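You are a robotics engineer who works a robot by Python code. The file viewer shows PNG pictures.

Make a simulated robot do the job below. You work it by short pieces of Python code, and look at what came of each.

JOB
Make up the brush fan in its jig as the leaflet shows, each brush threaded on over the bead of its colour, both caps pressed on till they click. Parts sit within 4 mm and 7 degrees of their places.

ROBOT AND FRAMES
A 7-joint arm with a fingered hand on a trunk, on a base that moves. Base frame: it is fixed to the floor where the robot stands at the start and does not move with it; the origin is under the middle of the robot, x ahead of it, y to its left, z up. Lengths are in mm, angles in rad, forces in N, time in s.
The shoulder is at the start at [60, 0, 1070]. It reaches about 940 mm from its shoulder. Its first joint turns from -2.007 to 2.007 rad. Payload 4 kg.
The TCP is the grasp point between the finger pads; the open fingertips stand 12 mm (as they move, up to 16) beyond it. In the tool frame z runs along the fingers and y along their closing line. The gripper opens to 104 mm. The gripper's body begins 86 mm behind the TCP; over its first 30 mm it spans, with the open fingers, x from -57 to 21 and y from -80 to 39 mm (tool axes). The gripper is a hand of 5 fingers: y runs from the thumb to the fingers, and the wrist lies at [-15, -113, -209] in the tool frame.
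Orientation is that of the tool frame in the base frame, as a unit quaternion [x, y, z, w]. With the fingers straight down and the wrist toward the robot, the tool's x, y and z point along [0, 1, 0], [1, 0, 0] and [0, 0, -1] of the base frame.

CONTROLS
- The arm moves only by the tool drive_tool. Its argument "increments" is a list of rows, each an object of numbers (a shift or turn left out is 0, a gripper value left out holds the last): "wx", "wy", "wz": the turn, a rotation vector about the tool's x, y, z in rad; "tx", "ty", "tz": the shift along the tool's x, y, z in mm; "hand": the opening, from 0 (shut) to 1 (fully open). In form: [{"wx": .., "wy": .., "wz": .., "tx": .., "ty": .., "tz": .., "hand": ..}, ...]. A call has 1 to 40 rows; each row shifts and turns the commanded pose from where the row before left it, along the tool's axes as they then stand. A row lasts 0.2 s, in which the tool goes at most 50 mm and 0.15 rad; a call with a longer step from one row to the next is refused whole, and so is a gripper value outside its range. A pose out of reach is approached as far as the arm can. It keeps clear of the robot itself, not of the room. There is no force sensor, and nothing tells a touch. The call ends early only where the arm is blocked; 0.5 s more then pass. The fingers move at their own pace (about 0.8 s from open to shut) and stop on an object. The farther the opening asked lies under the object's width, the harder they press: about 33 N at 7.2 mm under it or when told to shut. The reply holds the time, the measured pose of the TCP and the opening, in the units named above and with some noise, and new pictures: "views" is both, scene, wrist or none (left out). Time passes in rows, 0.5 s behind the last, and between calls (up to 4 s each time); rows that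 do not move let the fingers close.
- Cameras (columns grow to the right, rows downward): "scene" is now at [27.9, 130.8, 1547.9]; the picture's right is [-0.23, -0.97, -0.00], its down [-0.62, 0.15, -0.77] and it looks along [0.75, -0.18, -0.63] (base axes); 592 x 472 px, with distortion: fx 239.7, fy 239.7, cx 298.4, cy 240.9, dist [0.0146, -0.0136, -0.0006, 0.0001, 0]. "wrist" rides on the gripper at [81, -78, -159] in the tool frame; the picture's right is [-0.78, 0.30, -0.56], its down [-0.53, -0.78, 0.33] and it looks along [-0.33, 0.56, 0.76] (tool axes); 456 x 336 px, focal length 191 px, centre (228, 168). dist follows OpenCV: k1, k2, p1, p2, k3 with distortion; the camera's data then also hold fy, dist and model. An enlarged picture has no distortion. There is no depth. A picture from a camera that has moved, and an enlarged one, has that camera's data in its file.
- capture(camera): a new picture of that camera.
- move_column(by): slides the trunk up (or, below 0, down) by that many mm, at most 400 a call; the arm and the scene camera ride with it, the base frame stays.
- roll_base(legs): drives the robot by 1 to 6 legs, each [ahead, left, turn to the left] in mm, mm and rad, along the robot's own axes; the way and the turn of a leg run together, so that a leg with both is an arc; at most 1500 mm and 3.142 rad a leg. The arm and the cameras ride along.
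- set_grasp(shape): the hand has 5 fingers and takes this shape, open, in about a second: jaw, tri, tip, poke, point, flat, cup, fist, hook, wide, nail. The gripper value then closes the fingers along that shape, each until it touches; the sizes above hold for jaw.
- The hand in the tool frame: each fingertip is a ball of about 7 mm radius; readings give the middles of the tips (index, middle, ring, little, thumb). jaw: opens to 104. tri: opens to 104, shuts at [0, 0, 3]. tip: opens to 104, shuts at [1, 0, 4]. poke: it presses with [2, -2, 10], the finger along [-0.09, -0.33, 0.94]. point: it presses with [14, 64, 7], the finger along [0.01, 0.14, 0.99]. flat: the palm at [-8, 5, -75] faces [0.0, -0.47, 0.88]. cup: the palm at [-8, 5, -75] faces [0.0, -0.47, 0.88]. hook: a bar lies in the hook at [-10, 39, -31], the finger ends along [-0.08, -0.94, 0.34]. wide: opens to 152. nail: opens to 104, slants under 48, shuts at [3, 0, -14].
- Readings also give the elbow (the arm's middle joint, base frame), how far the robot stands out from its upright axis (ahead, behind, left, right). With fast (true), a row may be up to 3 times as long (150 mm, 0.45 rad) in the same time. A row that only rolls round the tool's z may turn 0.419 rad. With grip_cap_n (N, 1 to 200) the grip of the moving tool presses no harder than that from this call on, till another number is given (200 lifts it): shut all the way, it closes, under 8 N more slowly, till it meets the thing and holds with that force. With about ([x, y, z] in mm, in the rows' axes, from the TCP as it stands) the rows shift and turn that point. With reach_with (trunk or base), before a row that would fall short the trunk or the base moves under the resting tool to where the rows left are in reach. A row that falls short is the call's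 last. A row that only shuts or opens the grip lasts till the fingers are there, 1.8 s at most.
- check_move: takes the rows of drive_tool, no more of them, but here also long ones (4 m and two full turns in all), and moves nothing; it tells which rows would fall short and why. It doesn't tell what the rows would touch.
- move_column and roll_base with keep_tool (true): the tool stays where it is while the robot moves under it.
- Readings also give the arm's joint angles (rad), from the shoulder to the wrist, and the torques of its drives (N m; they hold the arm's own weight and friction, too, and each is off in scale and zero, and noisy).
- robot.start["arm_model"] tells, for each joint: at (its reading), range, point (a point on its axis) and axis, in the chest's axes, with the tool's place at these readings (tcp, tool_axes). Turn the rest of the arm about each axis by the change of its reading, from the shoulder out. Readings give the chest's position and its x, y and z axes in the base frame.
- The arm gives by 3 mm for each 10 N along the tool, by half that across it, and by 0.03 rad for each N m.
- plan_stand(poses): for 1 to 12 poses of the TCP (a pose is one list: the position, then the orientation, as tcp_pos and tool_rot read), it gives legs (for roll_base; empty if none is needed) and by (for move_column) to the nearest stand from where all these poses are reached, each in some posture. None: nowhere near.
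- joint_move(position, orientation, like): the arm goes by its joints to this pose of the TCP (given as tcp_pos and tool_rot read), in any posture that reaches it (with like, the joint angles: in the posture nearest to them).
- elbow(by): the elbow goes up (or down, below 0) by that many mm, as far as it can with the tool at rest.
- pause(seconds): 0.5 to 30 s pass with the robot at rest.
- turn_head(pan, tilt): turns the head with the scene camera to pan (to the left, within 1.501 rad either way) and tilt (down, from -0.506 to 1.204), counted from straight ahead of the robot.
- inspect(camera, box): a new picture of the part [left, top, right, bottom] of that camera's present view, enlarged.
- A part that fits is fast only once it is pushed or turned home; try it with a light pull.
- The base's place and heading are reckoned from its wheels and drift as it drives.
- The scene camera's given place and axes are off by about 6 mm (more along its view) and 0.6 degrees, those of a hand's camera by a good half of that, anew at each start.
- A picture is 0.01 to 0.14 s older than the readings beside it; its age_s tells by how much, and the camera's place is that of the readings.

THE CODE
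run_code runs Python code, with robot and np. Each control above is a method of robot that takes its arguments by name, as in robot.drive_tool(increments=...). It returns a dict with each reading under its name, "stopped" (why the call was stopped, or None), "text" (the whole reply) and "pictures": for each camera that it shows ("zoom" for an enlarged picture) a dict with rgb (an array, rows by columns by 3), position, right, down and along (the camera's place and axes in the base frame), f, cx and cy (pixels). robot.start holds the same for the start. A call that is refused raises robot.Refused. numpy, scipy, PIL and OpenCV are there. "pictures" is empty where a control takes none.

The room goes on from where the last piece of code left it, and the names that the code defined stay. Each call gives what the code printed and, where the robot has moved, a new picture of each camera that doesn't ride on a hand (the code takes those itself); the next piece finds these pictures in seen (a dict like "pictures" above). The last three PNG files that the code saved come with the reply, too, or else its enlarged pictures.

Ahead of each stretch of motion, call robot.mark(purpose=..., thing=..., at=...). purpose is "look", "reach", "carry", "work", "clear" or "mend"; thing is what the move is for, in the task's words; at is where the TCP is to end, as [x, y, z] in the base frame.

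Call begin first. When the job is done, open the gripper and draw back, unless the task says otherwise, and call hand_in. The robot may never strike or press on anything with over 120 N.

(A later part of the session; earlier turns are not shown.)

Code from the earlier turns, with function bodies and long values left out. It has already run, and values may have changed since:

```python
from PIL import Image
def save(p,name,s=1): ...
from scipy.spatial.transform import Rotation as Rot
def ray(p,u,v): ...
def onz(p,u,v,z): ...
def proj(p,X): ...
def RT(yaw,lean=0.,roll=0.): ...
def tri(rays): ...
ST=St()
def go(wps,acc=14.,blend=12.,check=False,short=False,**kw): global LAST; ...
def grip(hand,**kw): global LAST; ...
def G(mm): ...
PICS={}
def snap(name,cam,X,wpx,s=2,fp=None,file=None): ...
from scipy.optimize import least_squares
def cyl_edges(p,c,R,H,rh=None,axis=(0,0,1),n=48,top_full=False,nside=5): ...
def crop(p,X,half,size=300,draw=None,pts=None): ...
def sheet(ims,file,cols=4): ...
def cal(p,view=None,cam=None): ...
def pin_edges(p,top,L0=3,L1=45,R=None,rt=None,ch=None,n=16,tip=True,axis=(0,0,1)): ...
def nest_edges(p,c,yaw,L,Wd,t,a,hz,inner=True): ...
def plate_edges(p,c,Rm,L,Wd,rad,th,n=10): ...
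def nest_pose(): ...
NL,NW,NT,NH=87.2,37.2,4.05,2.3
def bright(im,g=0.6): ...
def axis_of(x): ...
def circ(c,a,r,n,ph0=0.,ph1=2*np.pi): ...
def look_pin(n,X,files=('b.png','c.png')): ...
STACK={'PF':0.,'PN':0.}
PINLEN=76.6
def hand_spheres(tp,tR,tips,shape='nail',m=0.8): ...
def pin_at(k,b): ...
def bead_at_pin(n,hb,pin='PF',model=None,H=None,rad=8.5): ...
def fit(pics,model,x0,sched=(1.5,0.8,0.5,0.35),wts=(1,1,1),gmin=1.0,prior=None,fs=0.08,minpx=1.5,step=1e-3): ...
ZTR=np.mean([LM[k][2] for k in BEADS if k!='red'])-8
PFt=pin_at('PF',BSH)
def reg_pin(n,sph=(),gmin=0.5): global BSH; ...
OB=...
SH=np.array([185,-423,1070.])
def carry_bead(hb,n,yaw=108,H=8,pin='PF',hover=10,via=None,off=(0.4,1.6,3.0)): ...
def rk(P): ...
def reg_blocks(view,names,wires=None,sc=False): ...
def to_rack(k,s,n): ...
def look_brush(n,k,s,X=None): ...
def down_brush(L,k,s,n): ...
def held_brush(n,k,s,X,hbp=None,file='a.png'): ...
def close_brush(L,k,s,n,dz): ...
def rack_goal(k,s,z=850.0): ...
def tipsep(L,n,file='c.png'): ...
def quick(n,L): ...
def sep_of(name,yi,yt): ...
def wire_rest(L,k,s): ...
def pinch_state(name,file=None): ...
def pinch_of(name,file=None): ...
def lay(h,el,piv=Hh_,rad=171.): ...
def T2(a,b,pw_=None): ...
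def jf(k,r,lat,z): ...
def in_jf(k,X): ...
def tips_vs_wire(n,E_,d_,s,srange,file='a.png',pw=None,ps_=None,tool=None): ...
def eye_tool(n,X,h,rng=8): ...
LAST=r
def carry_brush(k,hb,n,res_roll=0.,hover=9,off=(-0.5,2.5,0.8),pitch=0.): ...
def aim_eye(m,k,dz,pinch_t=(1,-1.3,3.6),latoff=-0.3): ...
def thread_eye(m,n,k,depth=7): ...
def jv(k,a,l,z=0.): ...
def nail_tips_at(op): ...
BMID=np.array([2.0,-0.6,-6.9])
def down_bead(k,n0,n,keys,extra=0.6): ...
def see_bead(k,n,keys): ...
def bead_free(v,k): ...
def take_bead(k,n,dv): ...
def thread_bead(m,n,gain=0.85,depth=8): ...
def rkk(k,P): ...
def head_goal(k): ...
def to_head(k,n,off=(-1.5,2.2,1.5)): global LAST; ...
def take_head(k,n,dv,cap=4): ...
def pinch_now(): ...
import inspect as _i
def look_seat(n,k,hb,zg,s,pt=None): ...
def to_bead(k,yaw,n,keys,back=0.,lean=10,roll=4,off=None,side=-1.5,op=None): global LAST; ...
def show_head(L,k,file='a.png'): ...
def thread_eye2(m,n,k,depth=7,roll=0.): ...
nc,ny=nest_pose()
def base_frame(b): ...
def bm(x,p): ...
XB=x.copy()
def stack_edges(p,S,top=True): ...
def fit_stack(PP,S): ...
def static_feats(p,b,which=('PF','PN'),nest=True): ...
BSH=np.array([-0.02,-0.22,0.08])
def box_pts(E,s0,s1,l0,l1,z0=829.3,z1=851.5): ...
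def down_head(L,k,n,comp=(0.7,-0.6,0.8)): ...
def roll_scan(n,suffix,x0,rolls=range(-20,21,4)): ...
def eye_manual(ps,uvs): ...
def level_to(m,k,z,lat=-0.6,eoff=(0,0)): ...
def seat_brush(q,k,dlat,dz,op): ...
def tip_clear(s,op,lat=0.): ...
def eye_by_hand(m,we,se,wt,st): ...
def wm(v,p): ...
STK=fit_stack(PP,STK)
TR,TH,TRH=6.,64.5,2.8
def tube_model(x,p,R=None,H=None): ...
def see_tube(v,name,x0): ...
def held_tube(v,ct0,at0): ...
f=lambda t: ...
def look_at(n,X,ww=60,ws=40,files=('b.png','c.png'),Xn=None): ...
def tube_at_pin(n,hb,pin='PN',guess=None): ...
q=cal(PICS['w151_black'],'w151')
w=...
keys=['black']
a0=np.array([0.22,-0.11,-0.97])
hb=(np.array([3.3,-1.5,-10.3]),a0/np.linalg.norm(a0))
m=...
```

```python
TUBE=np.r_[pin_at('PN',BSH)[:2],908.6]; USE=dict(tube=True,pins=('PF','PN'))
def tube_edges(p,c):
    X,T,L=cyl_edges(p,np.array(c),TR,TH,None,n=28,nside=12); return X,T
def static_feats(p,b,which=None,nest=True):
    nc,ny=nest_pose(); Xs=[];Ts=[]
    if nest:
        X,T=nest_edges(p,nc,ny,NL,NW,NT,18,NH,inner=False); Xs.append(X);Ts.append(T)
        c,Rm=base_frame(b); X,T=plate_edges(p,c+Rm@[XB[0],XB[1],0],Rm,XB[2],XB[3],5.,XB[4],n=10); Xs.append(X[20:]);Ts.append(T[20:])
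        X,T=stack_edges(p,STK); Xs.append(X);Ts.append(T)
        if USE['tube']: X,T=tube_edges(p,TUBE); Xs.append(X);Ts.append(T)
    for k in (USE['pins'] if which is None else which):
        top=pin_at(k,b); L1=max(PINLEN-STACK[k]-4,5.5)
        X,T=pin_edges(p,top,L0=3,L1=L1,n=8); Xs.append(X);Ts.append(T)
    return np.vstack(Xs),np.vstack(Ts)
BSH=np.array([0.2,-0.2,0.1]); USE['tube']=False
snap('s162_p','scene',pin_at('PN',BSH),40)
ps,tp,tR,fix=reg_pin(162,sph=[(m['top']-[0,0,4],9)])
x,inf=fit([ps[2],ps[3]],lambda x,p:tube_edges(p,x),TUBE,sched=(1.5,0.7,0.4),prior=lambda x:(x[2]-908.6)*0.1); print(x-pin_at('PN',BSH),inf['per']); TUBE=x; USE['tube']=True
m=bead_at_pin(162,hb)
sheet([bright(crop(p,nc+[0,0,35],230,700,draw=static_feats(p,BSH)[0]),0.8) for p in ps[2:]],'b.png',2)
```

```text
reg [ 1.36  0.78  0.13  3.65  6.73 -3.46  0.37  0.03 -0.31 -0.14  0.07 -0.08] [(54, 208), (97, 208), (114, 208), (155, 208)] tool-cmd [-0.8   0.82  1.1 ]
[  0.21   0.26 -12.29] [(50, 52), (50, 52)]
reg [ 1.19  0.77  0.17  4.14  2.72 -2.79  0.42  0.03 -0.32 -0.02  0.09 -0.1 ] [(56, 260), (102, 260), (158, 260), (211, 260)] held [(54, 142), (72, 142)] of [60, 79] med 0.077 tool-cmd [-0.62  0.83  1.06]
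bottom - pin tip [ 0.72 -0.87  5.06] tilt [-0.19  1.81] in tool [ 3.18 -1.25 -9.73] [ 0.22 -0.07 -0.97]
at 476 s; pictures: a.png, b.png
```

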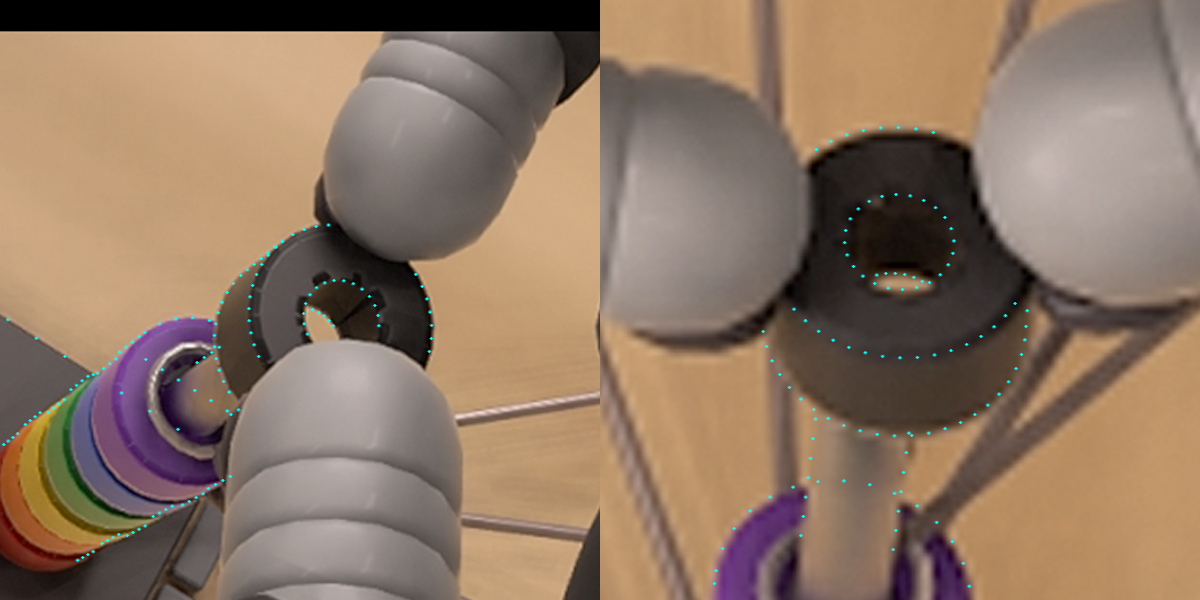

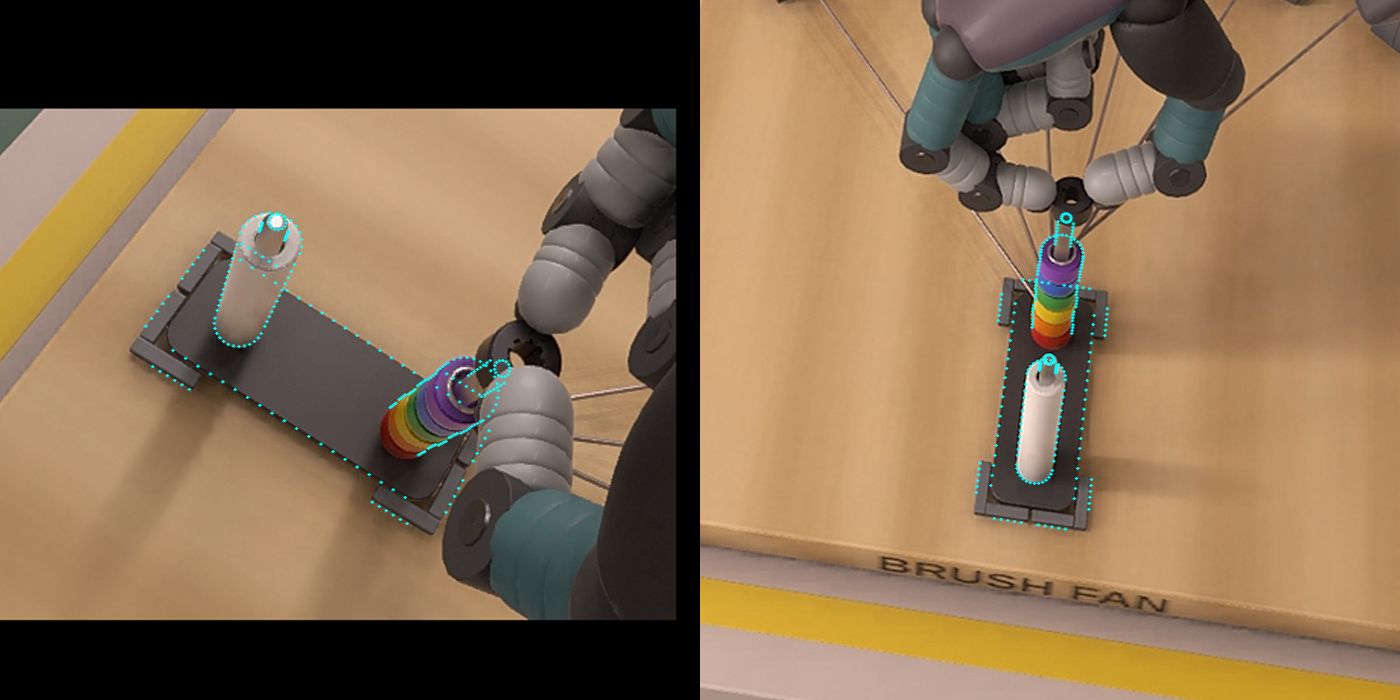

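```python
m['bot']=m['pin']+[0.45,-0.95,5.3]
m=thread_bead(m,163,gain=0.8)
```

```text
t 477.2 tcp [ 509.3 -212.8  909.3] err [-1.27  2.37  0.15] rot err(mrad) [ 7. 13.  8.] gap 7.8 stopped None
   tips [3.7, 9.8, -12.7] [3.6, -12.8, -15.2] q [0.548, 1.035, 1.272, 1.812, -0.466, 0.976, -0.92] chest [124.5, -422.4, 1070.6]
reg [-1.41  0.65  0.39  1.58  2.25 -2.16  0.14  0.01 -0.28  0.03  0.13  0.07] [(31, 260), (113, 260), (136, 260), (183, 260)] held [(54, 142), (62, 142)] of [62, 79] med 0.09 tool-cmd [-1.31  1.74 -0.38]
bottom - pin tip [-0.3  -0.04 -9.01] tilt [-1.17  5.  ] in tool [  3.44  -1.47 -10.31] [ 0.23 -0.01 -0.97]
at 477 s; pictures: scene, b.png, c.png, a.png
```

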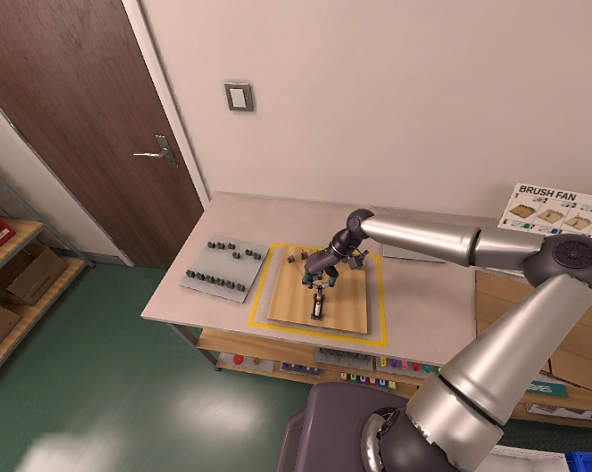

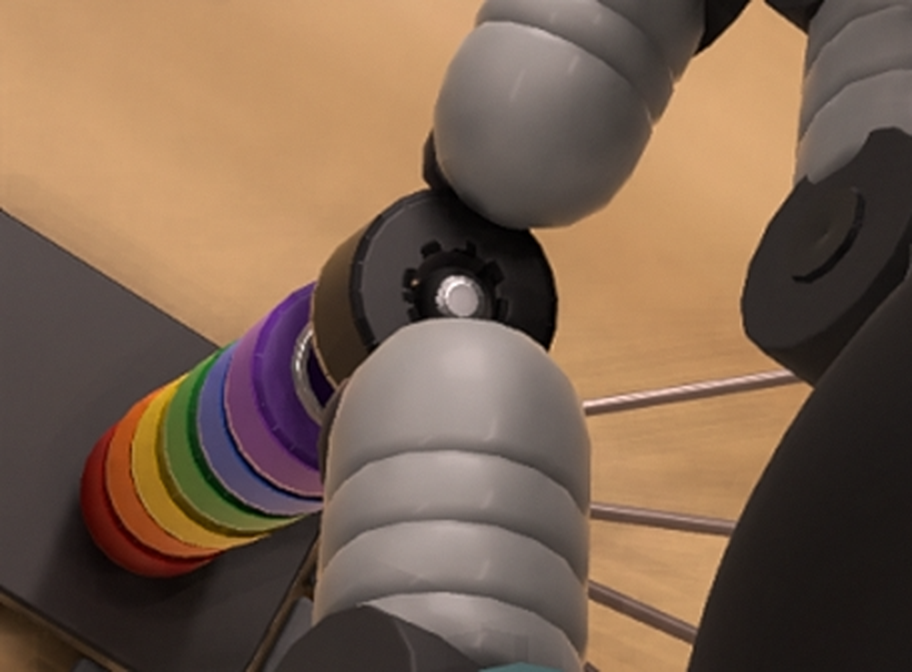

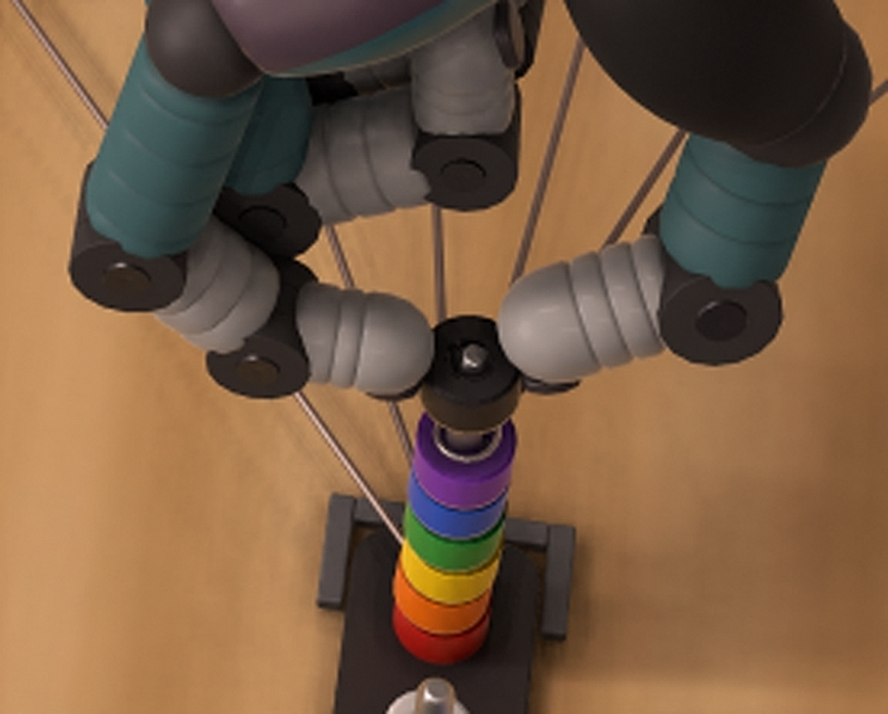

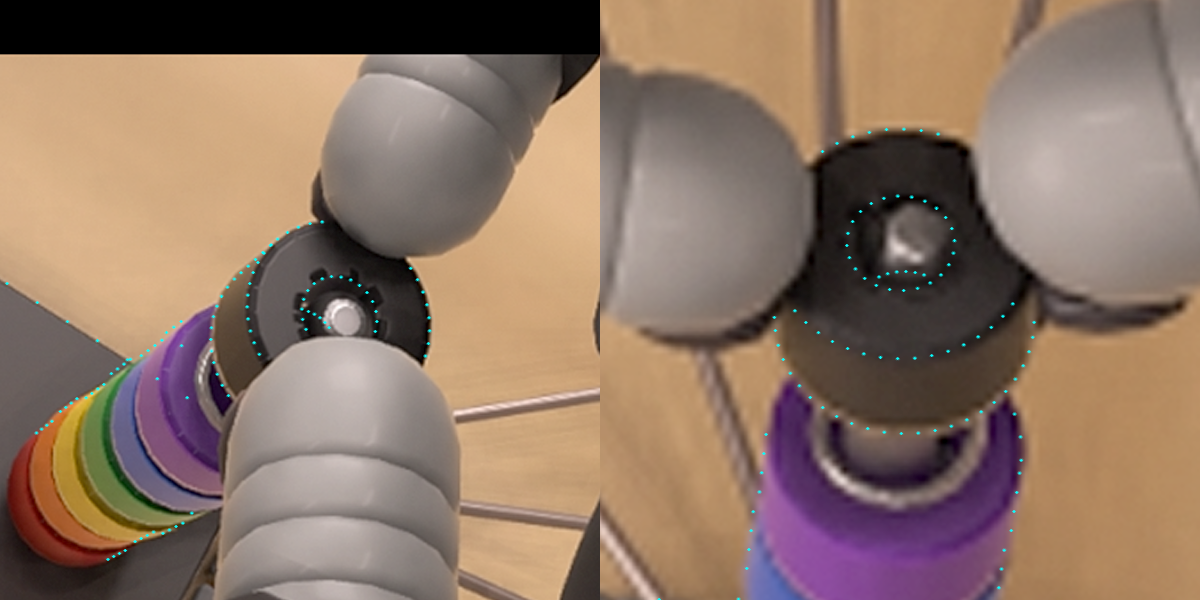

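```python
go(dict(p=ST.p+[0.3,-0.8,844.2+STACK['PF']+4.5-m['bot'][2]],v=4.))
robot.mark(purpose='clear',thing='black bead',at=[round(float(v),1) for v in ST.p]); grip(G(22)); STACK['PF']+=8
look_pin(164,np.r_[PFt[:2],905]); print(STACK)
z=snap('s164_leaf','scene',[930,-900,900],150,file='a.png',s=2)
```

```text
t 478.1 tcp [ 508.3 -213.1  901.4] err [-2.57  2.87  0.17] rot err(mrad) [ 7. 13.  8.] gap 7.8 stopped None
   tips [3.7, 9.8, -12.7] [3.6, -12.8, -15.2] q [0.543, 1.045, 1.258, 1.813, -0.476, 0.962, -0.925] chest [124.5, -422.4, 1070.6]
t 479.6 tcp [ 508.3 -213.1  901.3] err [-2.57  2.87  0.07] rot err(mrad) [ 7. 13.  8.] gap 22.4 stopped None
   tips [3.5, 17.4, -13.0] [1.7, -19.2, -15.2] q [0.543, 1.045, 1.257, 1.813, -0.476, 0.962, -0.925] chest [124.5, -422.4, 1070.6]
{'PF': 63.200000000000045, 'PN': 64.4}
at 480 s; pictures: scene, b.png, c.png, a.png
```

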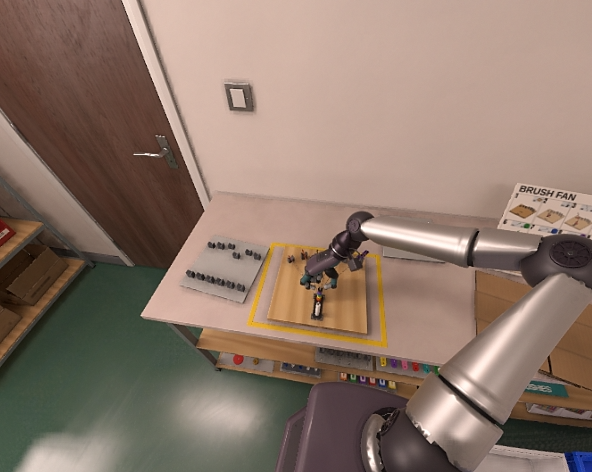

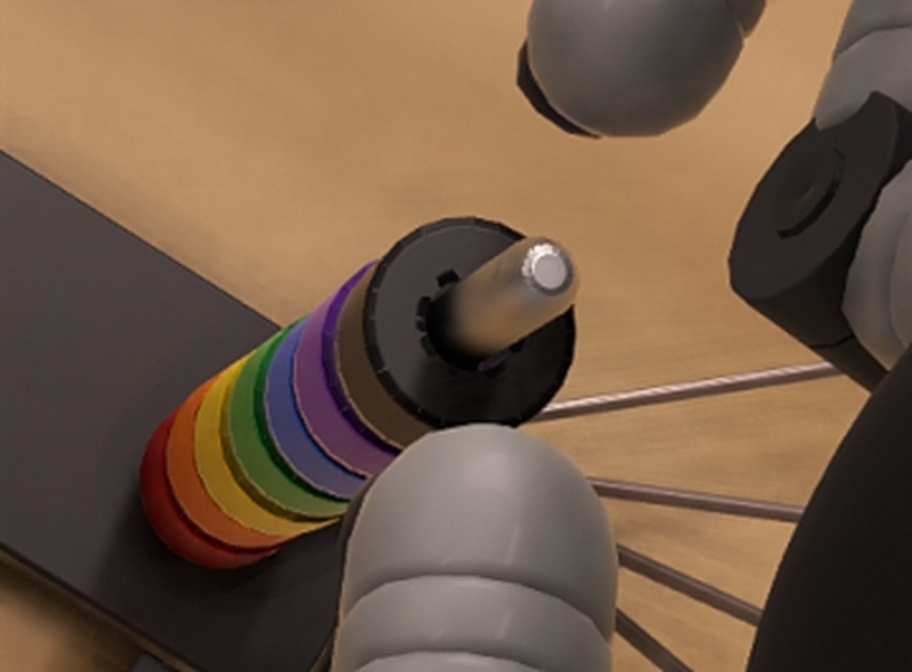

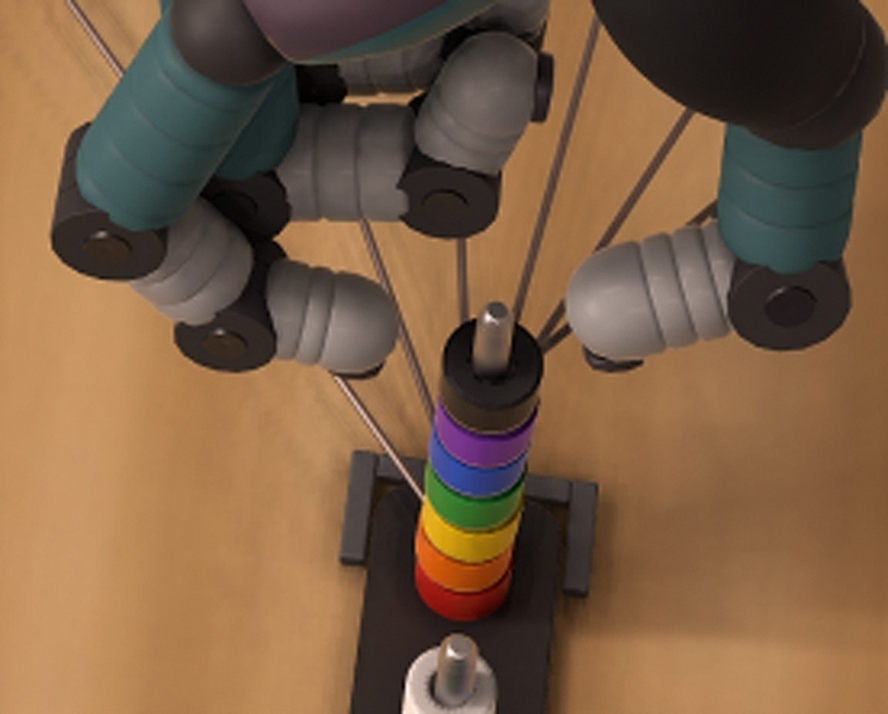

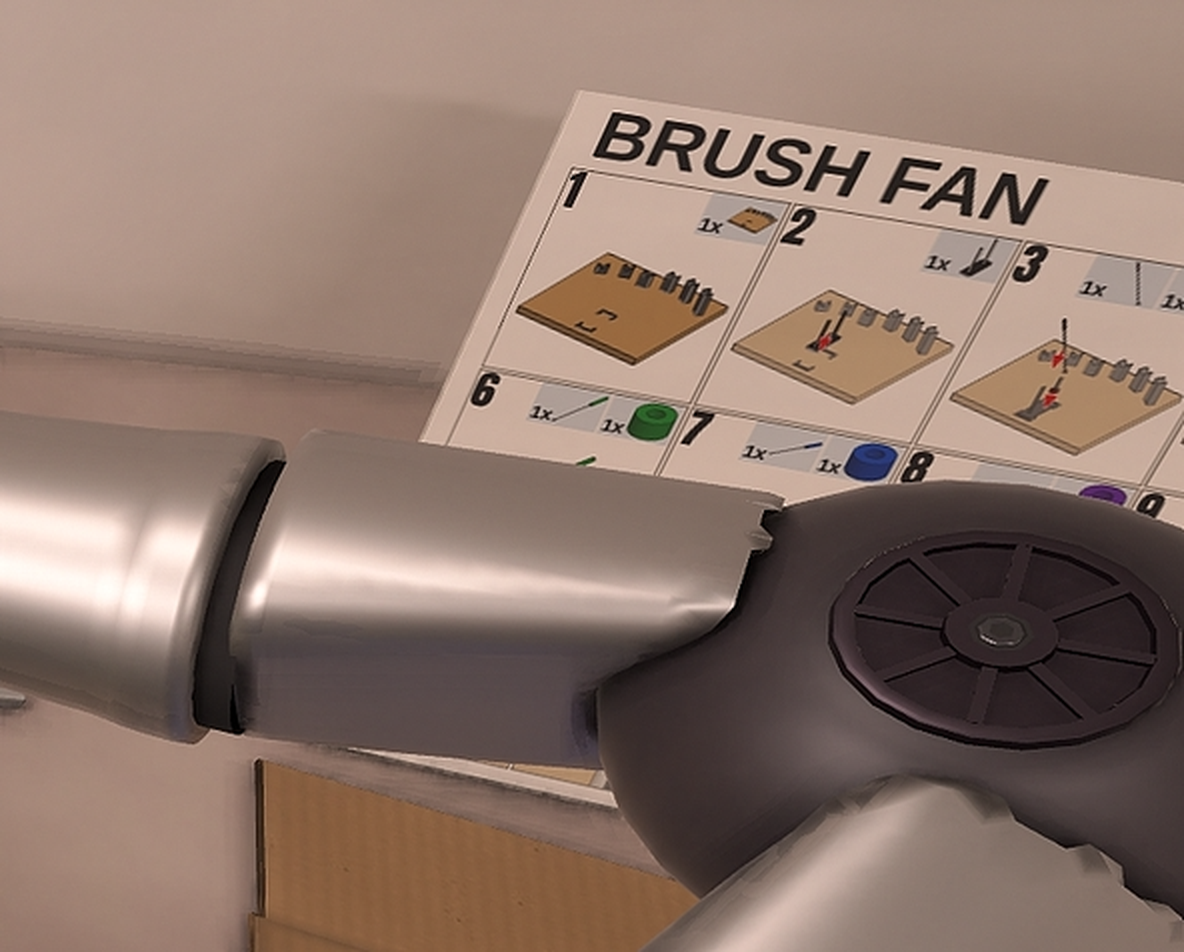

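```python
import os,re
STK.append(np.r_[pin_at('PF',BSH)[:2],907.6])
print([n_ for n_ in PICS if not re.match(r'[ws]\d+_',n_)],os.listdir('.'))
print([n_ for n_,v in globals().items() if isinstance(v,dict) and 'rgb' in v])
views=[('w121_ring','w121'),('w151_ring','w151'),('w159_ring','w159'),('w160_ring','w160'),('s151_g','s151')]
RP=[cal(PICS[a],b) for a,b in views]
def gold(p):
    im=p['rgb'].astype(float); r,g,b=im[...,0],im[...,1],im[...,2]; return (r-b)/(r+g+b+1)>0.22
from scipy import ndimage as ndi
cs=[]
for p in RP:
    mk=gold(p); lab,nl=ndi.label(ndi.binary_dilation(mk,iterations=2)); j=np.argmax(ndi.sum(mk,lab,range(1,nl+1)))+1; mk=mk&(lab==j); fl=ndi.binary_fill_holes(ndi.binary_closing(mk,iterations=3)); v,u=ndi.center_of_mass(fl); p['_mk']=mk; cs.append((u,v)); print(mk.sum(),fl.sum(),u,v)
X,e=tri([ray(p,*c) for p,c in zip(RP,cs)]); print(X,e)
sheet([crop(p,X,h,400) for p,h in zip(RP,(90,90,90,90,60))],'a.png',3)
```

```text
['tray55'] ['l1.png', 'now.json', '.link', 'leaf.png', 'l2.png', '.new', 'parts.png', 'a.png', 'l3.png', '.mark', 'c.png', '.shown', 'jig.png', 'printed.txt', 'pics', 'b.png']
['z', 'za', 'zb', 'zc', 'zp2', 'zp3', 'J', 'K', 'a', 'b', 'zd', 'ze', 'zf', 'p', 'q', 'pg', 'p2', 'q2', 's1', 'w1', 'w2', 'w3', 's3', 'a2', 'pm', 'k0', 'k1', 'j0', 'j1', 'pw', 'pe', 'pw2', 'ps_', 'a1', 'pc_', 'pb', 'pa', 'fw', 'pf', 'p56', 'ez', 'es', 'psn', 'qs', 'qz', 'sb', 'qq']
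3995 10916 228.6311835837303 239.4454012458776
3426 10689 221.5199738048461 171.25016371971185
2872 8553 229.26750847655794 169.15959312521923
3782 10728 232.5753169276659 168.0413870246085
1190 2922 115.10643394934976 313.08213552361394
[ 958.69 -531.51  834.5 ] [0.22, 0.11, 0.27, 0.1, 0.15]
at 480 s; pictures: a.png
```

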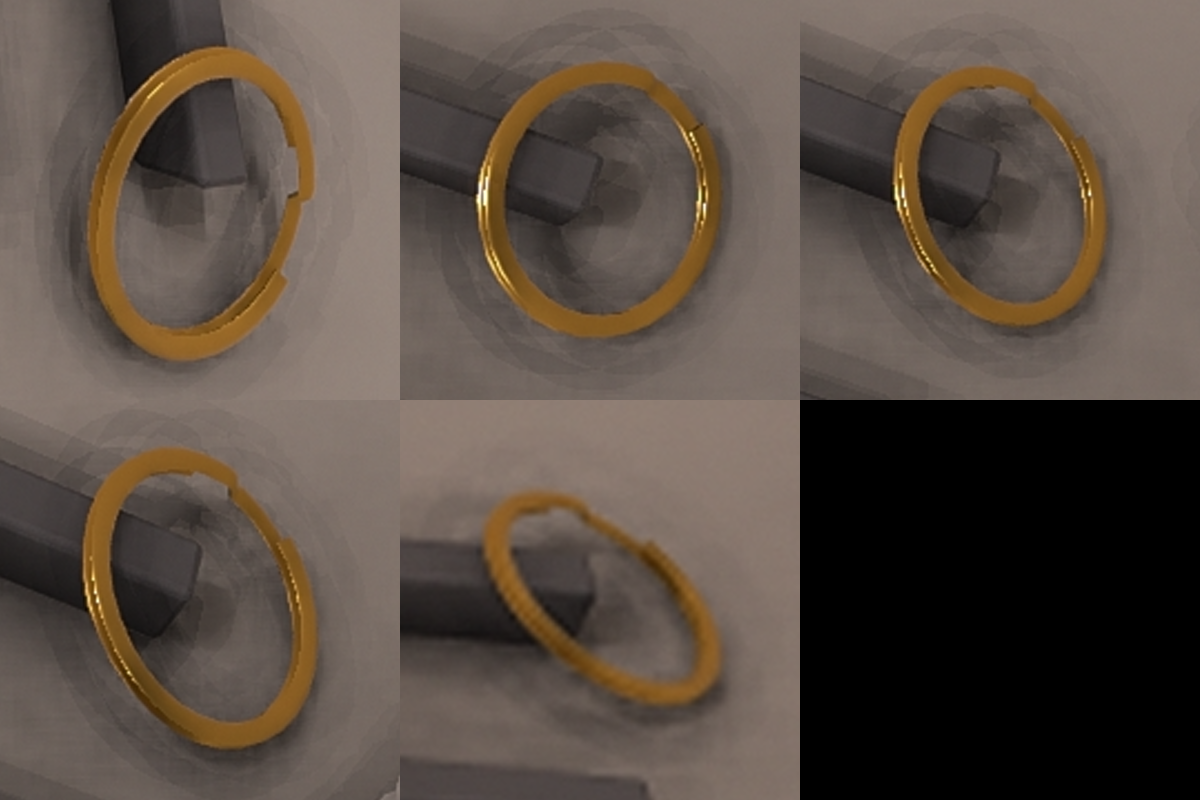

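```python
def ring_res(x,ps,Rm=None,sub=6):
    a=axis_of(x); C,_=circ(np.array(x[:3]),a,Rm or x[5],180); out=[]
    for j,p in enumerate(ps):
        v,u=np.nonzero(p['_mk']); U=np.stack([u,v],1)[::sub].astype(float); pc=proj(p,C); sc=p['f']/((np.array(x[:3])-p['position'])@p['along'])
        A=pc; B=np.roll(pc,-1,0); d=B-A; t=np.clip(((U[:,None]-A)*d).sum(2)/(d*d).sum(1),0,1); D=np.linalg.norm(U[:,None]-(A+t[...,None]*d),axis=2).min(1); out.append(D/sc)
    return np.concatenate(out)
s=least_squares(ring_res,np.r_[X,0,-0.35,11.5],args=(RP,)); xr=s.x; print(xr,np.degrees(np.arctan(xr[3:5])),np.sqrt((s.fun**2).mean()),np.percentile(s.fun,[50,90,98]))
sheet([crop(p,X,h,400,draw=np.vstack([circ(xr[:3]+axis_of(xr)*dz,axis_of(xr),xr[5]+dr,40)[0] for dz,dr in ((1.1,1.0),(1.1,-1.0),(-1.1,1.0))])) for p,h in zip(RP,(90,90,90,90,60))],'a.png',3)
for f_ in ('l1.png','l2.png','l3.png','leaf.png'): print(f_,Image.open(f_).size)
Image.open('l3.png').save('b.png'); Image.open('l2.png').save('c.png')
```

```text
[ 959.11 -531.75  834.5     0.04   -0.37   11.71] [  2.52 -20.26] 0.6661476084225385 [0.55 1.04 1.31]
l1.png (1184, 952)
l2.png (1184, 952)
l3.png (1184, 952)
leaf.png (1184, 952)
at 480 s; pictures: a.png, b.png, c.png
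```

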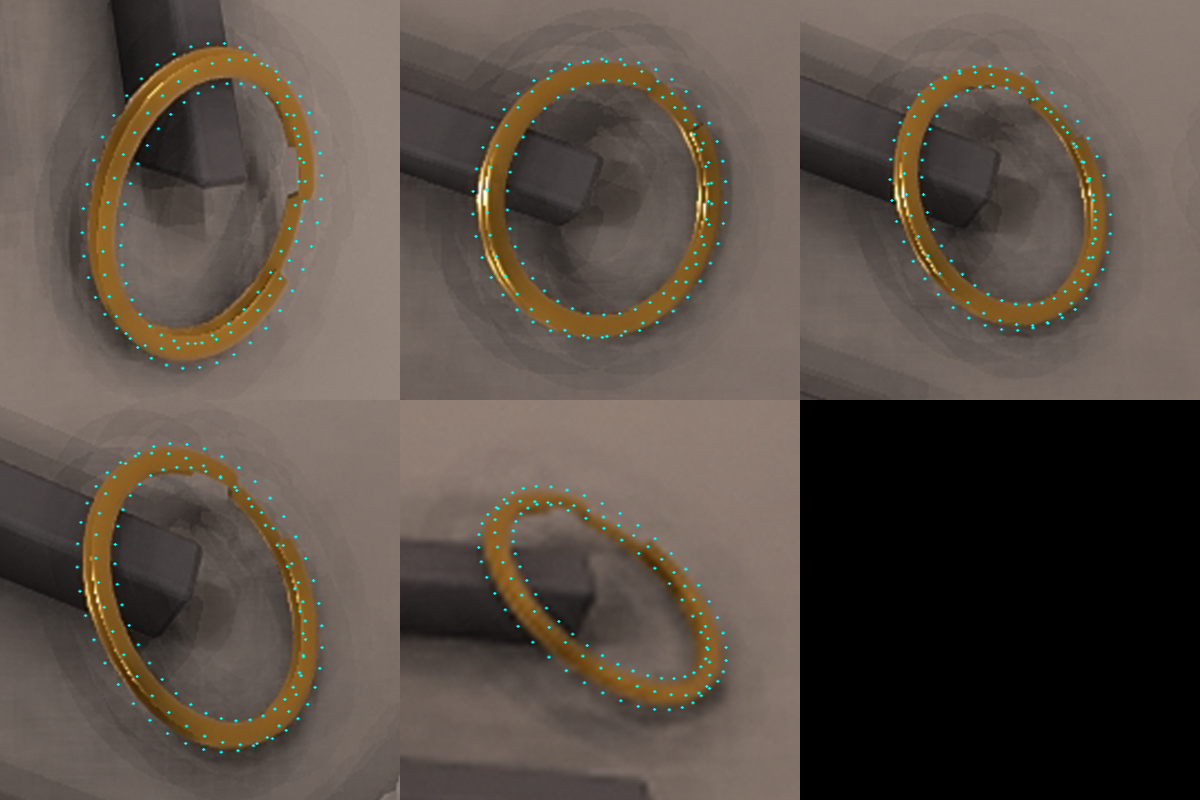

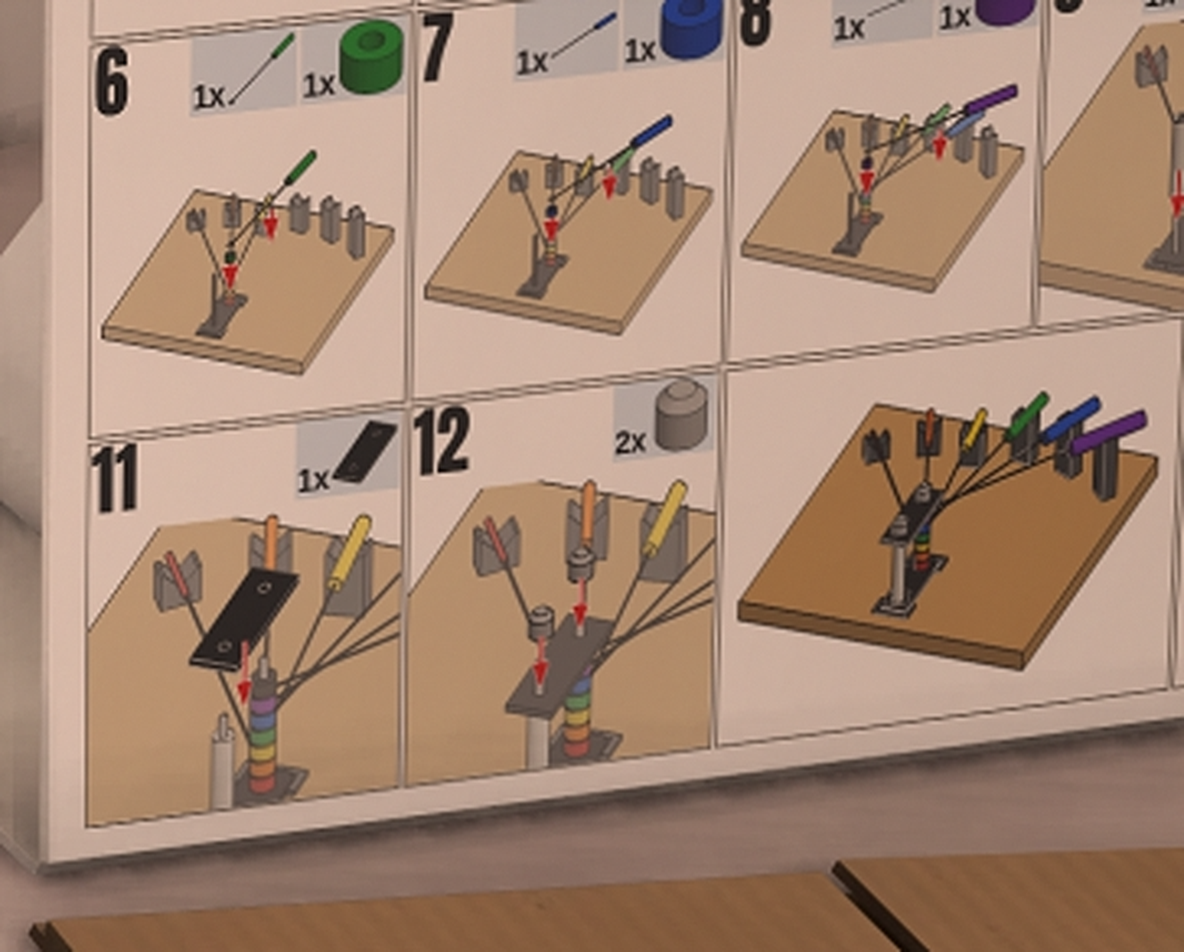

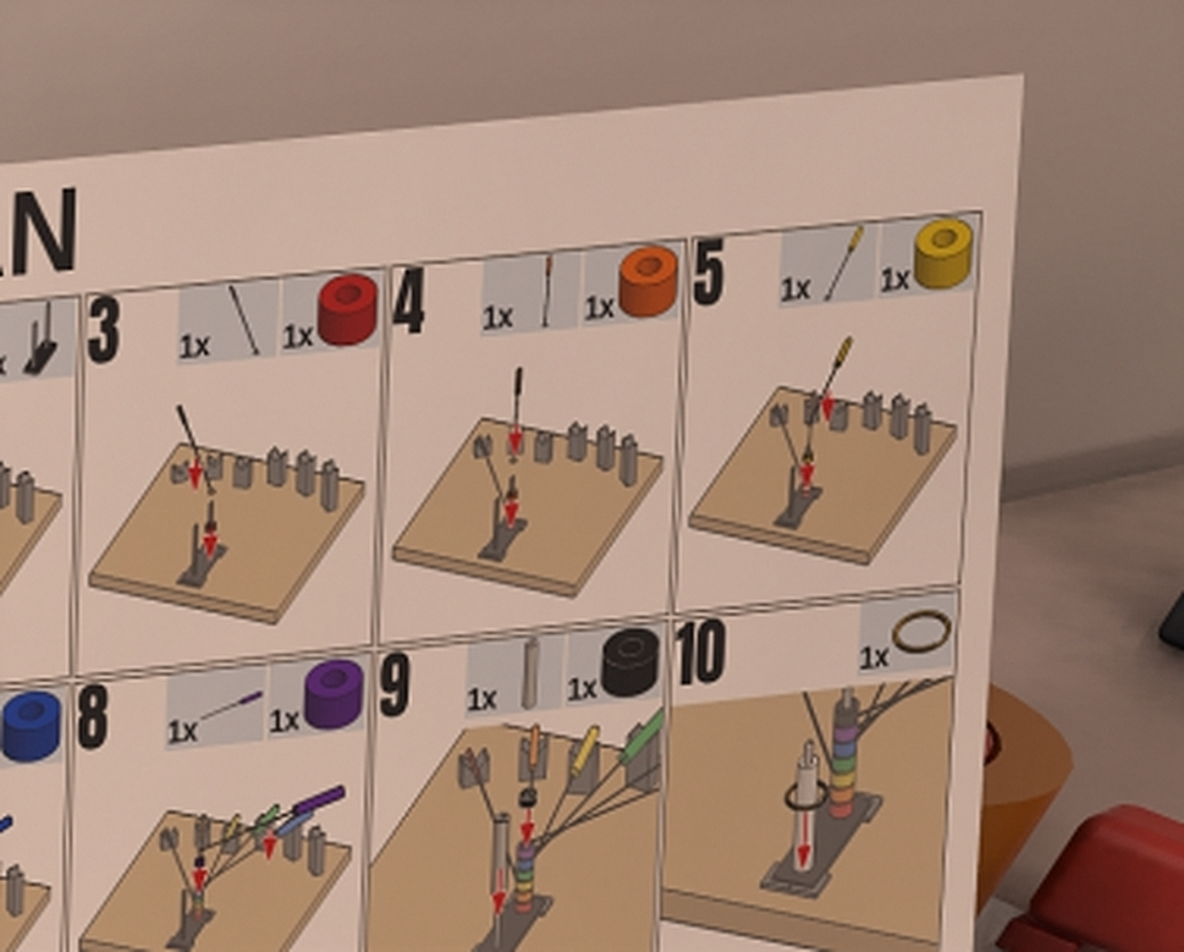

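```python
q=cal(PICS['w160_ring'],'w160')
for nm,(b,t,t2) in dict(rail2_r=((370,658),(388,628),(403,575)),rail1_r=((430,371),(450,333),(467,286)),rail1_l=((22,200),(38,167),(58,117))).items():
    B=onz(q,b[0]/2,b[1]/2,829.3); zs=np.arange(833,841,0.1); d=[np.linalg.norm(onz(q,t[0]/2,t[1]/2,z)[:2]-B[:2]) for z in zs]; z=zs[np.argmin(d)]; print(nm,B,round(z,1),round(min(d),2),onz(q,t[0]/2,t[1]/2,z),onz(q,t2[0]/2,t2[1]/2,z))
print(OB['rail2'].min(0),OB['rail2'].max(0),OB['rail1'].min(0),OB['rail1'].max(0))
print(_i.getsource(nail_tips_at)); print(RT(0,10,4).T@[0,0,1.])
w=PICS['w159_full']; q=cal(w,'w159'); sheet([crop(q,[960,-575,840],40,600,draw=np.array([[960.2,-575.3,z] for z in np.arange(829.3,880,10.)]))],'a.png',1)
print(LAST['text'])
```

```text
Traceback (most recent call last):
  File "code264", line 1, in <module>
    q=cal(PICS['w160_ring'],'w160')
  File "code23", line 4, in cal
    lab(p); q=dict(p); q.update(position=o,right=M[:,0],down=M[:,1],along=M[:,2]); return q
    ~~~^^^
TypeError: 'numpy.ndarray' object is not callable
at 480 s; pictures: none, as the robot has not moved
```

```python
print(PICS['w160_ring'].keys())
for kk in PICS['w160_ring']:
    v=PICS['w160_ring'][kk]
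    if isinstance(v,np.ndarray) and v.ndim==3: print(kk,v.shape,v.dtype,v.min((0,1)),v.max((0,1)))
```

```text
dict_keys(['position', 'right', 'down', 'along', 'f', 'cx', 'cy', 'age_s', 'rgb', 'cam', 'read', 'cmd', '_lab'])
rgb (336, 456, 3) uint8 [6 3 0] [255 243 194]
_lab (336, 456, 3) float32 [ 2.6  -9.29 -4.08] [71.73 13.4  44.44]
at 480 s; pictures: none, as the robot has not moved
```

```python
import cv2
p=PICS['w160_ring']; L0=cv2.cvtColor(p['rgb'].astype(np.float32)/255,cv2.COLOR_RGB2Lab)
errs={sg:float(np.abs((cv2.GaussianBlur(L0,(0,0),sg) if sg else L0)-p['_lab']).max()) for sg in (0,0.5,0.6,0.7,0.8,1.0)}; print(errs); _SG=min(errs,key=errs.get)
def lab(p):
    if '_lab' not in p:
        L_=cv2.cvtColor(p['rgb'].astype(np.float32)/255,cv2.COLOR_RGB2Lab); p['_lab']=cv2.GaussianBlur(L_,(0,0),_SG) if _SG else L_
    return p['_lab']
q=cal(PICS['w160_ring'],'w160')
for nm,(b,t,t2) in dict(rail2_r=((370,658),(388,628),(403,575)),rail1_r=((430,371),(450,333),(467,286)),rail1_l=((22,200),(38,167),(58,117))).items():
    B=onz(q,b[0]/2,b[1]/2,829.3); zs=np.arange(833,841,0.1); d=[np.linalg.norm(onz(q,t[0]/2,t[1]/2,z)[:2]-B[:2]) for z in zs]; z=zs[np.argmin(d)]; print(nm,B,round(z,1),round(min(d),2),onz(q,t[0]/2,t[1]/2,z),onz(q,t2[0]/2,t2[1]/2,z))
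print(OB['rail2'].min(0),OB['rail2'].max(0),OB['rail1'].min(0),OB['rail1'].max(0))
print(RT(0,10,4).T@[0,0,1.])
w=PICS['w159_full']; q=cal(w,'w159'); sheet([crop(q,[960,-575,840],40,600,draw=np.array([[960.2,-575.3,z] for z in np.arange(829.3,880,10.)]))],'a.png',1)
print(LAST['text'])
```

```text
{0: 30.764305114746094, 0.5: 14.101943969726562, 0.6: 5.842689514160156, 0.7: 5.162314414978027, 0.8: 6.927726745605469, 1.0: 10.631805419921875}
rail2_r [ 927.62 -534.97  829.3 ] 834.9 0.79 [ 927.92 -534.25  834.9 ] [ 933.18 -533.83  834.9 ]
rail1_r [ 957.16 -530.61  829.3 ] 835.6 0.85 [ 957.36 -529.79  835.6 ] [ 962.9  -529.65  835.6 ]
rail1_l [ 952.56 -491.31  829.3 ] 834.8 0.06 [ 952.56 -491.37  834.8 ] [ 958.2  -490.88  834.8 ]
[ 923.   -533.    829.29] [ 932. -489.  836.] [ 951.   -530.    829.29] [ 960.  -487.5  835.3]
[ 0.17 -0.07 -0.98]
clock: 479.6
tcp_pos: [508.3, -213.1, 901.3]
tool_rot: [-0.111, 0.986, -0.063, -0.11]
finger_gap: 22.4
shape: nail
fingertips: [[3.5, 17.4, -13.0], [-7.2, -3.9, -47.0], [-25.2, -8.6, -56.1], [-36.2, -8.1, -62.4], [1.7, -19.2, -15.2]]
joint angles: [0.543, 1.045, 1.257, 1.813, -0.476, 0.962, -0.925]
joint torques: [0.18, -10.44, 8.36, -2.85, 0.73, -0.05, 0.02]
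elbow: [444.2, -576.8, 1247.5]
joints allow a turn about the tool's z of: [4.712, -2.443]
trunk travel left (down, up): [-650.0, 340.0]
robot x, y, heading: [121.7, -423.5, 0.011]
stands out: [534.0, 276.0, 276.0, 276.0]
chest position: [124.5, -422.4, 1070.6]
chest axes: [[1.0, 0.0096, -0.0016], [-0.0096, 1.0, -0.0005], [0.0016, 0.0006, 1.0]]
head pan, tilt: [0.25, 0.848]
at 480 s; pictures: a.png
```

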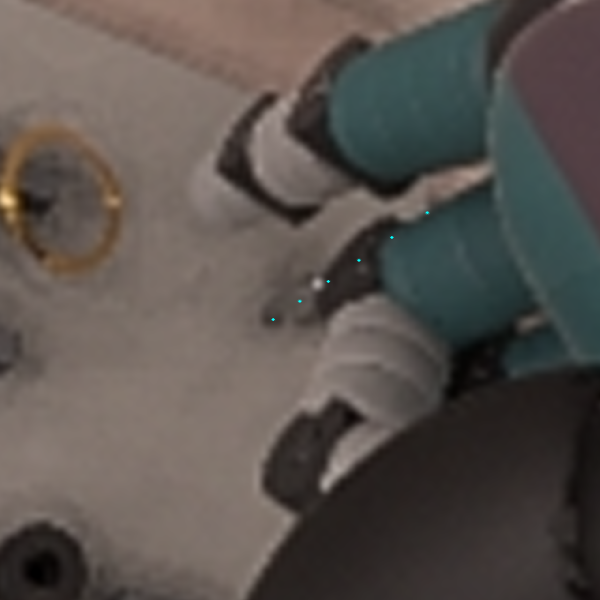

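```python
_SG=0.65
def boxcloud(a,b,w,z0,z1,st=1.0):
    a=np.array(a,float);b=np.array(b,float); d=b-a; L_=np.linalg.norm(d); e=d/L_; n_=np.array([-e[1],e[0]])
    return np.array([np.r_[a+e*s+n_*t,z] for s in np.linspace(0,L_,int(L_/st)+1) for t in np.linspace(-w/2,w/2,5) for z in np.linspace(z0,z1,4)])
OB['rail2']=boxcloud((930.3,-534.8),(925.6,-495),6.4,829.3,837.3); OB['rail1']=boxcloud((959.9,-530.4),(955.2,-490.8),6.4,829.3,837.3)
OB['peg']=np.vstack([circ(np.array([960.2,-575.3,z]),np.array([0,0,1.]),2.5,8)[0] for z in np.arange(830,848.1,3.)])
RC=xr[:3].copy(); RA=axis_of(xr)
def nail_spheres(tp,tR,tips):
    S=hand_spheres(tp,tR,tips,m=0); S2=[]
    for c,sg,w in ((tips[0],1,4.5),(tips[1],-1,5.5)):
        for t in np.linspace(0,2*np.pi,8,endpoint=False): S2.append((tp+tR@(c+[w*np.cos(t),sg*(1.5+5.5*np.sin(t)),7.3+(0.3 if sg<0 else -0.6)]),1.0))
    return S+S2
def clear2(tp,tR,op,skip=()):
    S=nail_spheres(tp,tR,nail_tips_at(op)); C=np.array([s[0] for s in S]); r=np.array([s[1] for s in S]); out={}
    for k_,P in OB.items():
        if k_ not in skip: out[k_]=(np.linalg.norm(P[:,None]-C[None],axis=2)-r).min()
    k_=min(out,key=out.get); return k_,round(float(out[k_]),1),round(float((C[:,2]-r).min()-ZTR),1)
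RP_T=np.array([2.5,-0.8,-7.6])
res=[]
for yaw in (8,14,18,22,26,30):
  for lean in (0,6,12):
    for roll in (4,0,-4,-8):
        Ro=RT(yaw,lean,roll); g=RC-Ro@RP_T; d=np.linalg.norm(g+Ro@[-15,-113,-209]-SH); c=[clear2(g,Ro,op,skip=('ring',)) for op in (27,19)]; a=Ro.T@RA
        if d<705: print(yaw,lean,roll,round(d),c,a.round(2))
```

```text
8 0 4 694 [('rail2', -0.8, 1.4), ('rail2', -0.0, 1.7)] [-0.35 -0.07 -0.93]
8 0 0 681 [('rail2', -2.5, 3.4), ('rail2', -1.8, 3.4)] [-0.35 -0.01 -0.94]
8 0 -4 669 [('rail2', -4.2, 1.2), ('rail2', -3.4, 1.4)] [-0.35  0.06 -0.94]
8 0 -8 657 [('rail2', -5.6, -1.9), ('rail2', -4.9, -1.4)] [-0.35  0.12 -0.93]
8 6 4 702 [('rail2', -0.6, 1.3), ('rail2', 0.2, 1.5)] [-0.25 -0.07 -0.97]
8 6 0 689 [('rail2', -2.3, 3.0), ('rail2', -1.6, 3.0)] [-0.25 -0.01 -0.97]
8 6 -4 676 [('rail2', -4.0, 0.9), ('rail2', -3.2, 1.2)] [-0.25  0.06 -0.97]
8 6 -8 664 [('rail2', -5.4, -2.2), ('rail2', -4.6, -1.6)] [-0.25  0.13 -0.96]
8 12 0 697 [('rail2', -2.1, 2.4), ('rail2', -1.3, 2.4)] [-0.15 -0.01 -0.99]
8 12 -4 684 [('rail2', -3.7, 0.6), ('rail2', -2.9, 0.8)] [-0.15  0.06 -0.99]
8 12 -8 672 [('rail2', -5.1, -2.4), ('rail2', -4.3, -1.9)] [-0.15  0.13 -0.98]
14 0 4 700 [('rail2', 0.1, 1.4), ('rail2', 1.0, 1.7)] [-0.35 -0.11 -0.93]
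14 0 0 688 [('rail2', -1.2, 3.4), ('rail2', -0.4, 3.4)] [-0.35 -0.04 -0.94]
14 0 -4 676 [('rail2', -2.4, 1.2), ('rail2', -1.7, 1.4)] [-0.35  0.02 -0.94]
14 0 -8 665 [('rail2', -3.3, -1.9), ('rail2', -2.6, -1.4)] [-0.35  0.09 -0.93]
14 6 0 697 [('rail2', -0.7, 3.0), ('rail2', 0.0, 3.0)] [-0.25 -0.04 -0.97]
14 6 -4 685 [('rail2', -2.0, 0.9), ('rail2', -1.2, 1.2)] [-0.25  0.02 -0.97]
14 6 -8 674 [('rail2', -2.9, -2.2), ('rail2', -2.2, -1.6)] [-0.25  0.09 -0.96]
14 12 -4 695 [('rail2', -1.5, 0.6), ('rail2', -0.8, 0.8)] [-0.14  0.03 -0.99]
14 12 -8 684 [('rail2', -2.5, -2.4), ('rail2', -1.8, -1.9)] [-0.14  0.09 -0.99]
18 0 4 704 [('rail2', 1.3, 1.4), ('rail2', 2.1, 1.7)] [-0.34 -0.13 -0.93]
18 0 0 692 [('rail2', 0.0, 3.4), ('rail2', 0.8, 3.4)] [-0.34 -0.07 -0.94]
18 0 -4 681 [('rail2', -0.9, 1.2), ('rail2', -0.2, 1.4)] [-0.34 -0.   -0.94]
18 0 -8 671 [('rail2', -1.5, -1.9), ('rail2', -1.0, -1.4)] [-0.34  0.06 -0.94]
18 6 0 704 [('rail2', 0.6, 3.0), ('rail2', 1.4, 3.0)] [-0.24 -0.07 -0.97]
18 6 -4 692 [('rail2', -0.4, 0.9), ('rail2', 0.3, 1.2)] [-0.24 -0.   -0.97]
18 6 -8 681 [('rail2', -1.1, -2.2), ('rail2', -0.5, -1.6)] [-0.24  0.07 -0.97]
18 12 -4 704 [('rail2', 0.1, 0.6), ('rail2', 0.8, 0.8)] [-0.14  0.   -0.99]
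18 12 -8 692 [('rail2', -0.7, -2.4), ('rail2', -0.1, -1.9)] [-0.14  0.07 -0.99]
22 0 0 698 [('rail2', 1.5, 3.4), ('rail2', 2.2, 3.4)] [-0.34 -0.09 -0.94]
22 0 -4 687 [('rail2', 0.7, 1.2), ('rail2', 1.3, 1.4)] [-0.34 -0.03 -0.94]
22 0 -8 677 [('rail2', 0.2, -1.9), ('rail2', 0.8, -1.4)] [-0.34  0.04 -0.94]
22 6 -4 699 [('rail2', 1.2, 0.9), ('rail2', 1.9, 1.2)] [-0.24 -0.02 -0.97]
22 6 -8 689 [('rail2', 0.6, -2.2), ('rail2', 1.2, -1.6)] [-0.24  0.04 -0.97]
22 12 -8 701 [('rail2', 1.0, -2.4), ('rail2', 1.7, -1.9)] [-0.13  0.05 -0.99]
26 0 0 704 [('rail2', 3.0, 3.4), ('rail2', 3.4, 3.4)] [-0.33 -0.11 -0.94]
26 0 -4 694 [('rail2', 2.3, 1.2), ('rail2', 2.7, 1.4)] [-0.33 -0.05 -0.94]
26 0 -8 684 [('rail2', 2.0, -1.9), ('rail2', 2.2, -1.4)] [-0.33  0.02 -0.94]
26 6 -8 697 [('rail2', 2.4, -2.2), ('rail2', 2.7, -1.6)] [-0.23  0.02 -0.97]
30 0 -4 700 [('rail2', 3.8, 1.2), ('rail2', 4.1, 1.4)] [-0.32 -0.07 -0.94]
30 0 -8 692 [('rail2', 3.4, -1.9), ('rail2', 3.7, -1.4)] [-0.32 -0.01 -0.95]
at 480 s; pictures: none, as the robot has not moved
```

```python
def plate_R(x): return Rot.from_euler('ZYX',x[3:6]).as_matrix()
PD=dict(L=78.,W=27.,th=3.,rh=2.9)
def plate_model(x,p,D=None,holes=True,n=8):
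    D=D or PD; c=np.array(x[:3]); Rm=plate_R(x); ex,ey,ez=Rm.T; o=np.array(p['position']); Xs=[];Ts=[];Ws=[]
    for nx,hl,tx,ht,mm in [(ex,D['L']/2,ey,D['W']/2,n),(-ex,D['L']/2,-ey,D['W']/2,n),(ey,D['W']/2,-ex,D['L']/2,n*3),(-ey,D['W']/2,ex,D['L']/2,n*3)]:
        t=np.linspace(-1,1,mm)*(ht-1.2); X=c+nx*hl+np.outer(t,tx); near=(o-c-nx*hl)@nx>0
        Xs.append(X-ez*D['th']*near); Ts.append(np.tile(tx,(mm,1))); Ws.append(np.ones(mm))
    if holes:
        for sg in (1,-1):
            X,T=circ(c+ex*25*sg,ez,D['rh'],20); Xs.append(X);Ts.append(T);Ws.append(np.ones(20))
    return np.vstack(Xs),np.vstack(Ts),np.concatenate(Ws)
pv=[('w151_plate','w151'),('w159_plate','w159'),('w160_plate','w160'),('w137_plate','w137'),('w136_plate','w136')]
PPl=[cal(PICS[a],b) for a,b in pv]
x0=np.array([930.3,-459,837,np.radians(88),np.radians(6),0.])
for p,(a,b) in zip(PPl,pv):
    xx,inf=fit([p],plate_model,x0,sched=(3,1.5,0.7,0.4),prior=lambda x:np.r_[(x[2]-837)*0.3,(x[3:]-x0[3:])*1.0]); print(a,xx[:3],np.degrees(xx[3:]),inf['per'])
def pm2(x,p):
    j=p['j']; X,T,w=plate_model(x[:6],p,dict(L=x[6],W=x[7],th=x[8],rh=x[9])); return X+x[10+3*j:13+3*j],T,w
for j,p in enumerate(PPl): p['j']=j
xx,inf=fit(PPl,pm2,np.r_[x0,78,27,3,2.9,np.zeros(15)],sched=(2.5,1.2,0.6,0.35),prior=lambda x:x[10:]*0.15); print(xx[:3],np.degrees(xx[3:6]),xx[6:10],xx[10:].reshape(-1,3),inf['per'])
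sheet([bright(crop(p,xx[:3],170,600,draw=pm2(xx,p)[0]),0.7) for p in (PPl[0],PPl[2],PPl[3])],'a.png',3)
```

```text
w151_plate [ 930.21 -460.02  837.13] [87.8   7.1   0.25] [(61, 104)]
w159_plate [ 930.02 -459.53  837.75] [87.93  5.83 -5.86] [(69, 104)]
w160_plate [ 931.81 -459.39  836.21] [87.65  6.57  2.78] [(69, 104)]
w137_plate [ 933.5  -458.3   836.91] [88.52  5.87  4.21] [(58, 104)]
w136_plate [ 932.2  -458.96  836.91] [87.27  6.79  4.17] [(52, 104)]
[ 930.41 -459.53  837.45] [87.81  6.3   0.24] [77.21 27.59  3.64  3.17] [[ 0.17 -0.3  -0.52]
 [-0.15  0.17  0.57]
 [ 0.18 -0.05 -0.52]
 [-0.28  0.21  0.66]
 [ 0.07 -0.04 -0.2 ]] [(85, 104), (100, 104), (104, 104), (92, 104), (69, 104)]
at 480 s; pictures: a.png
```

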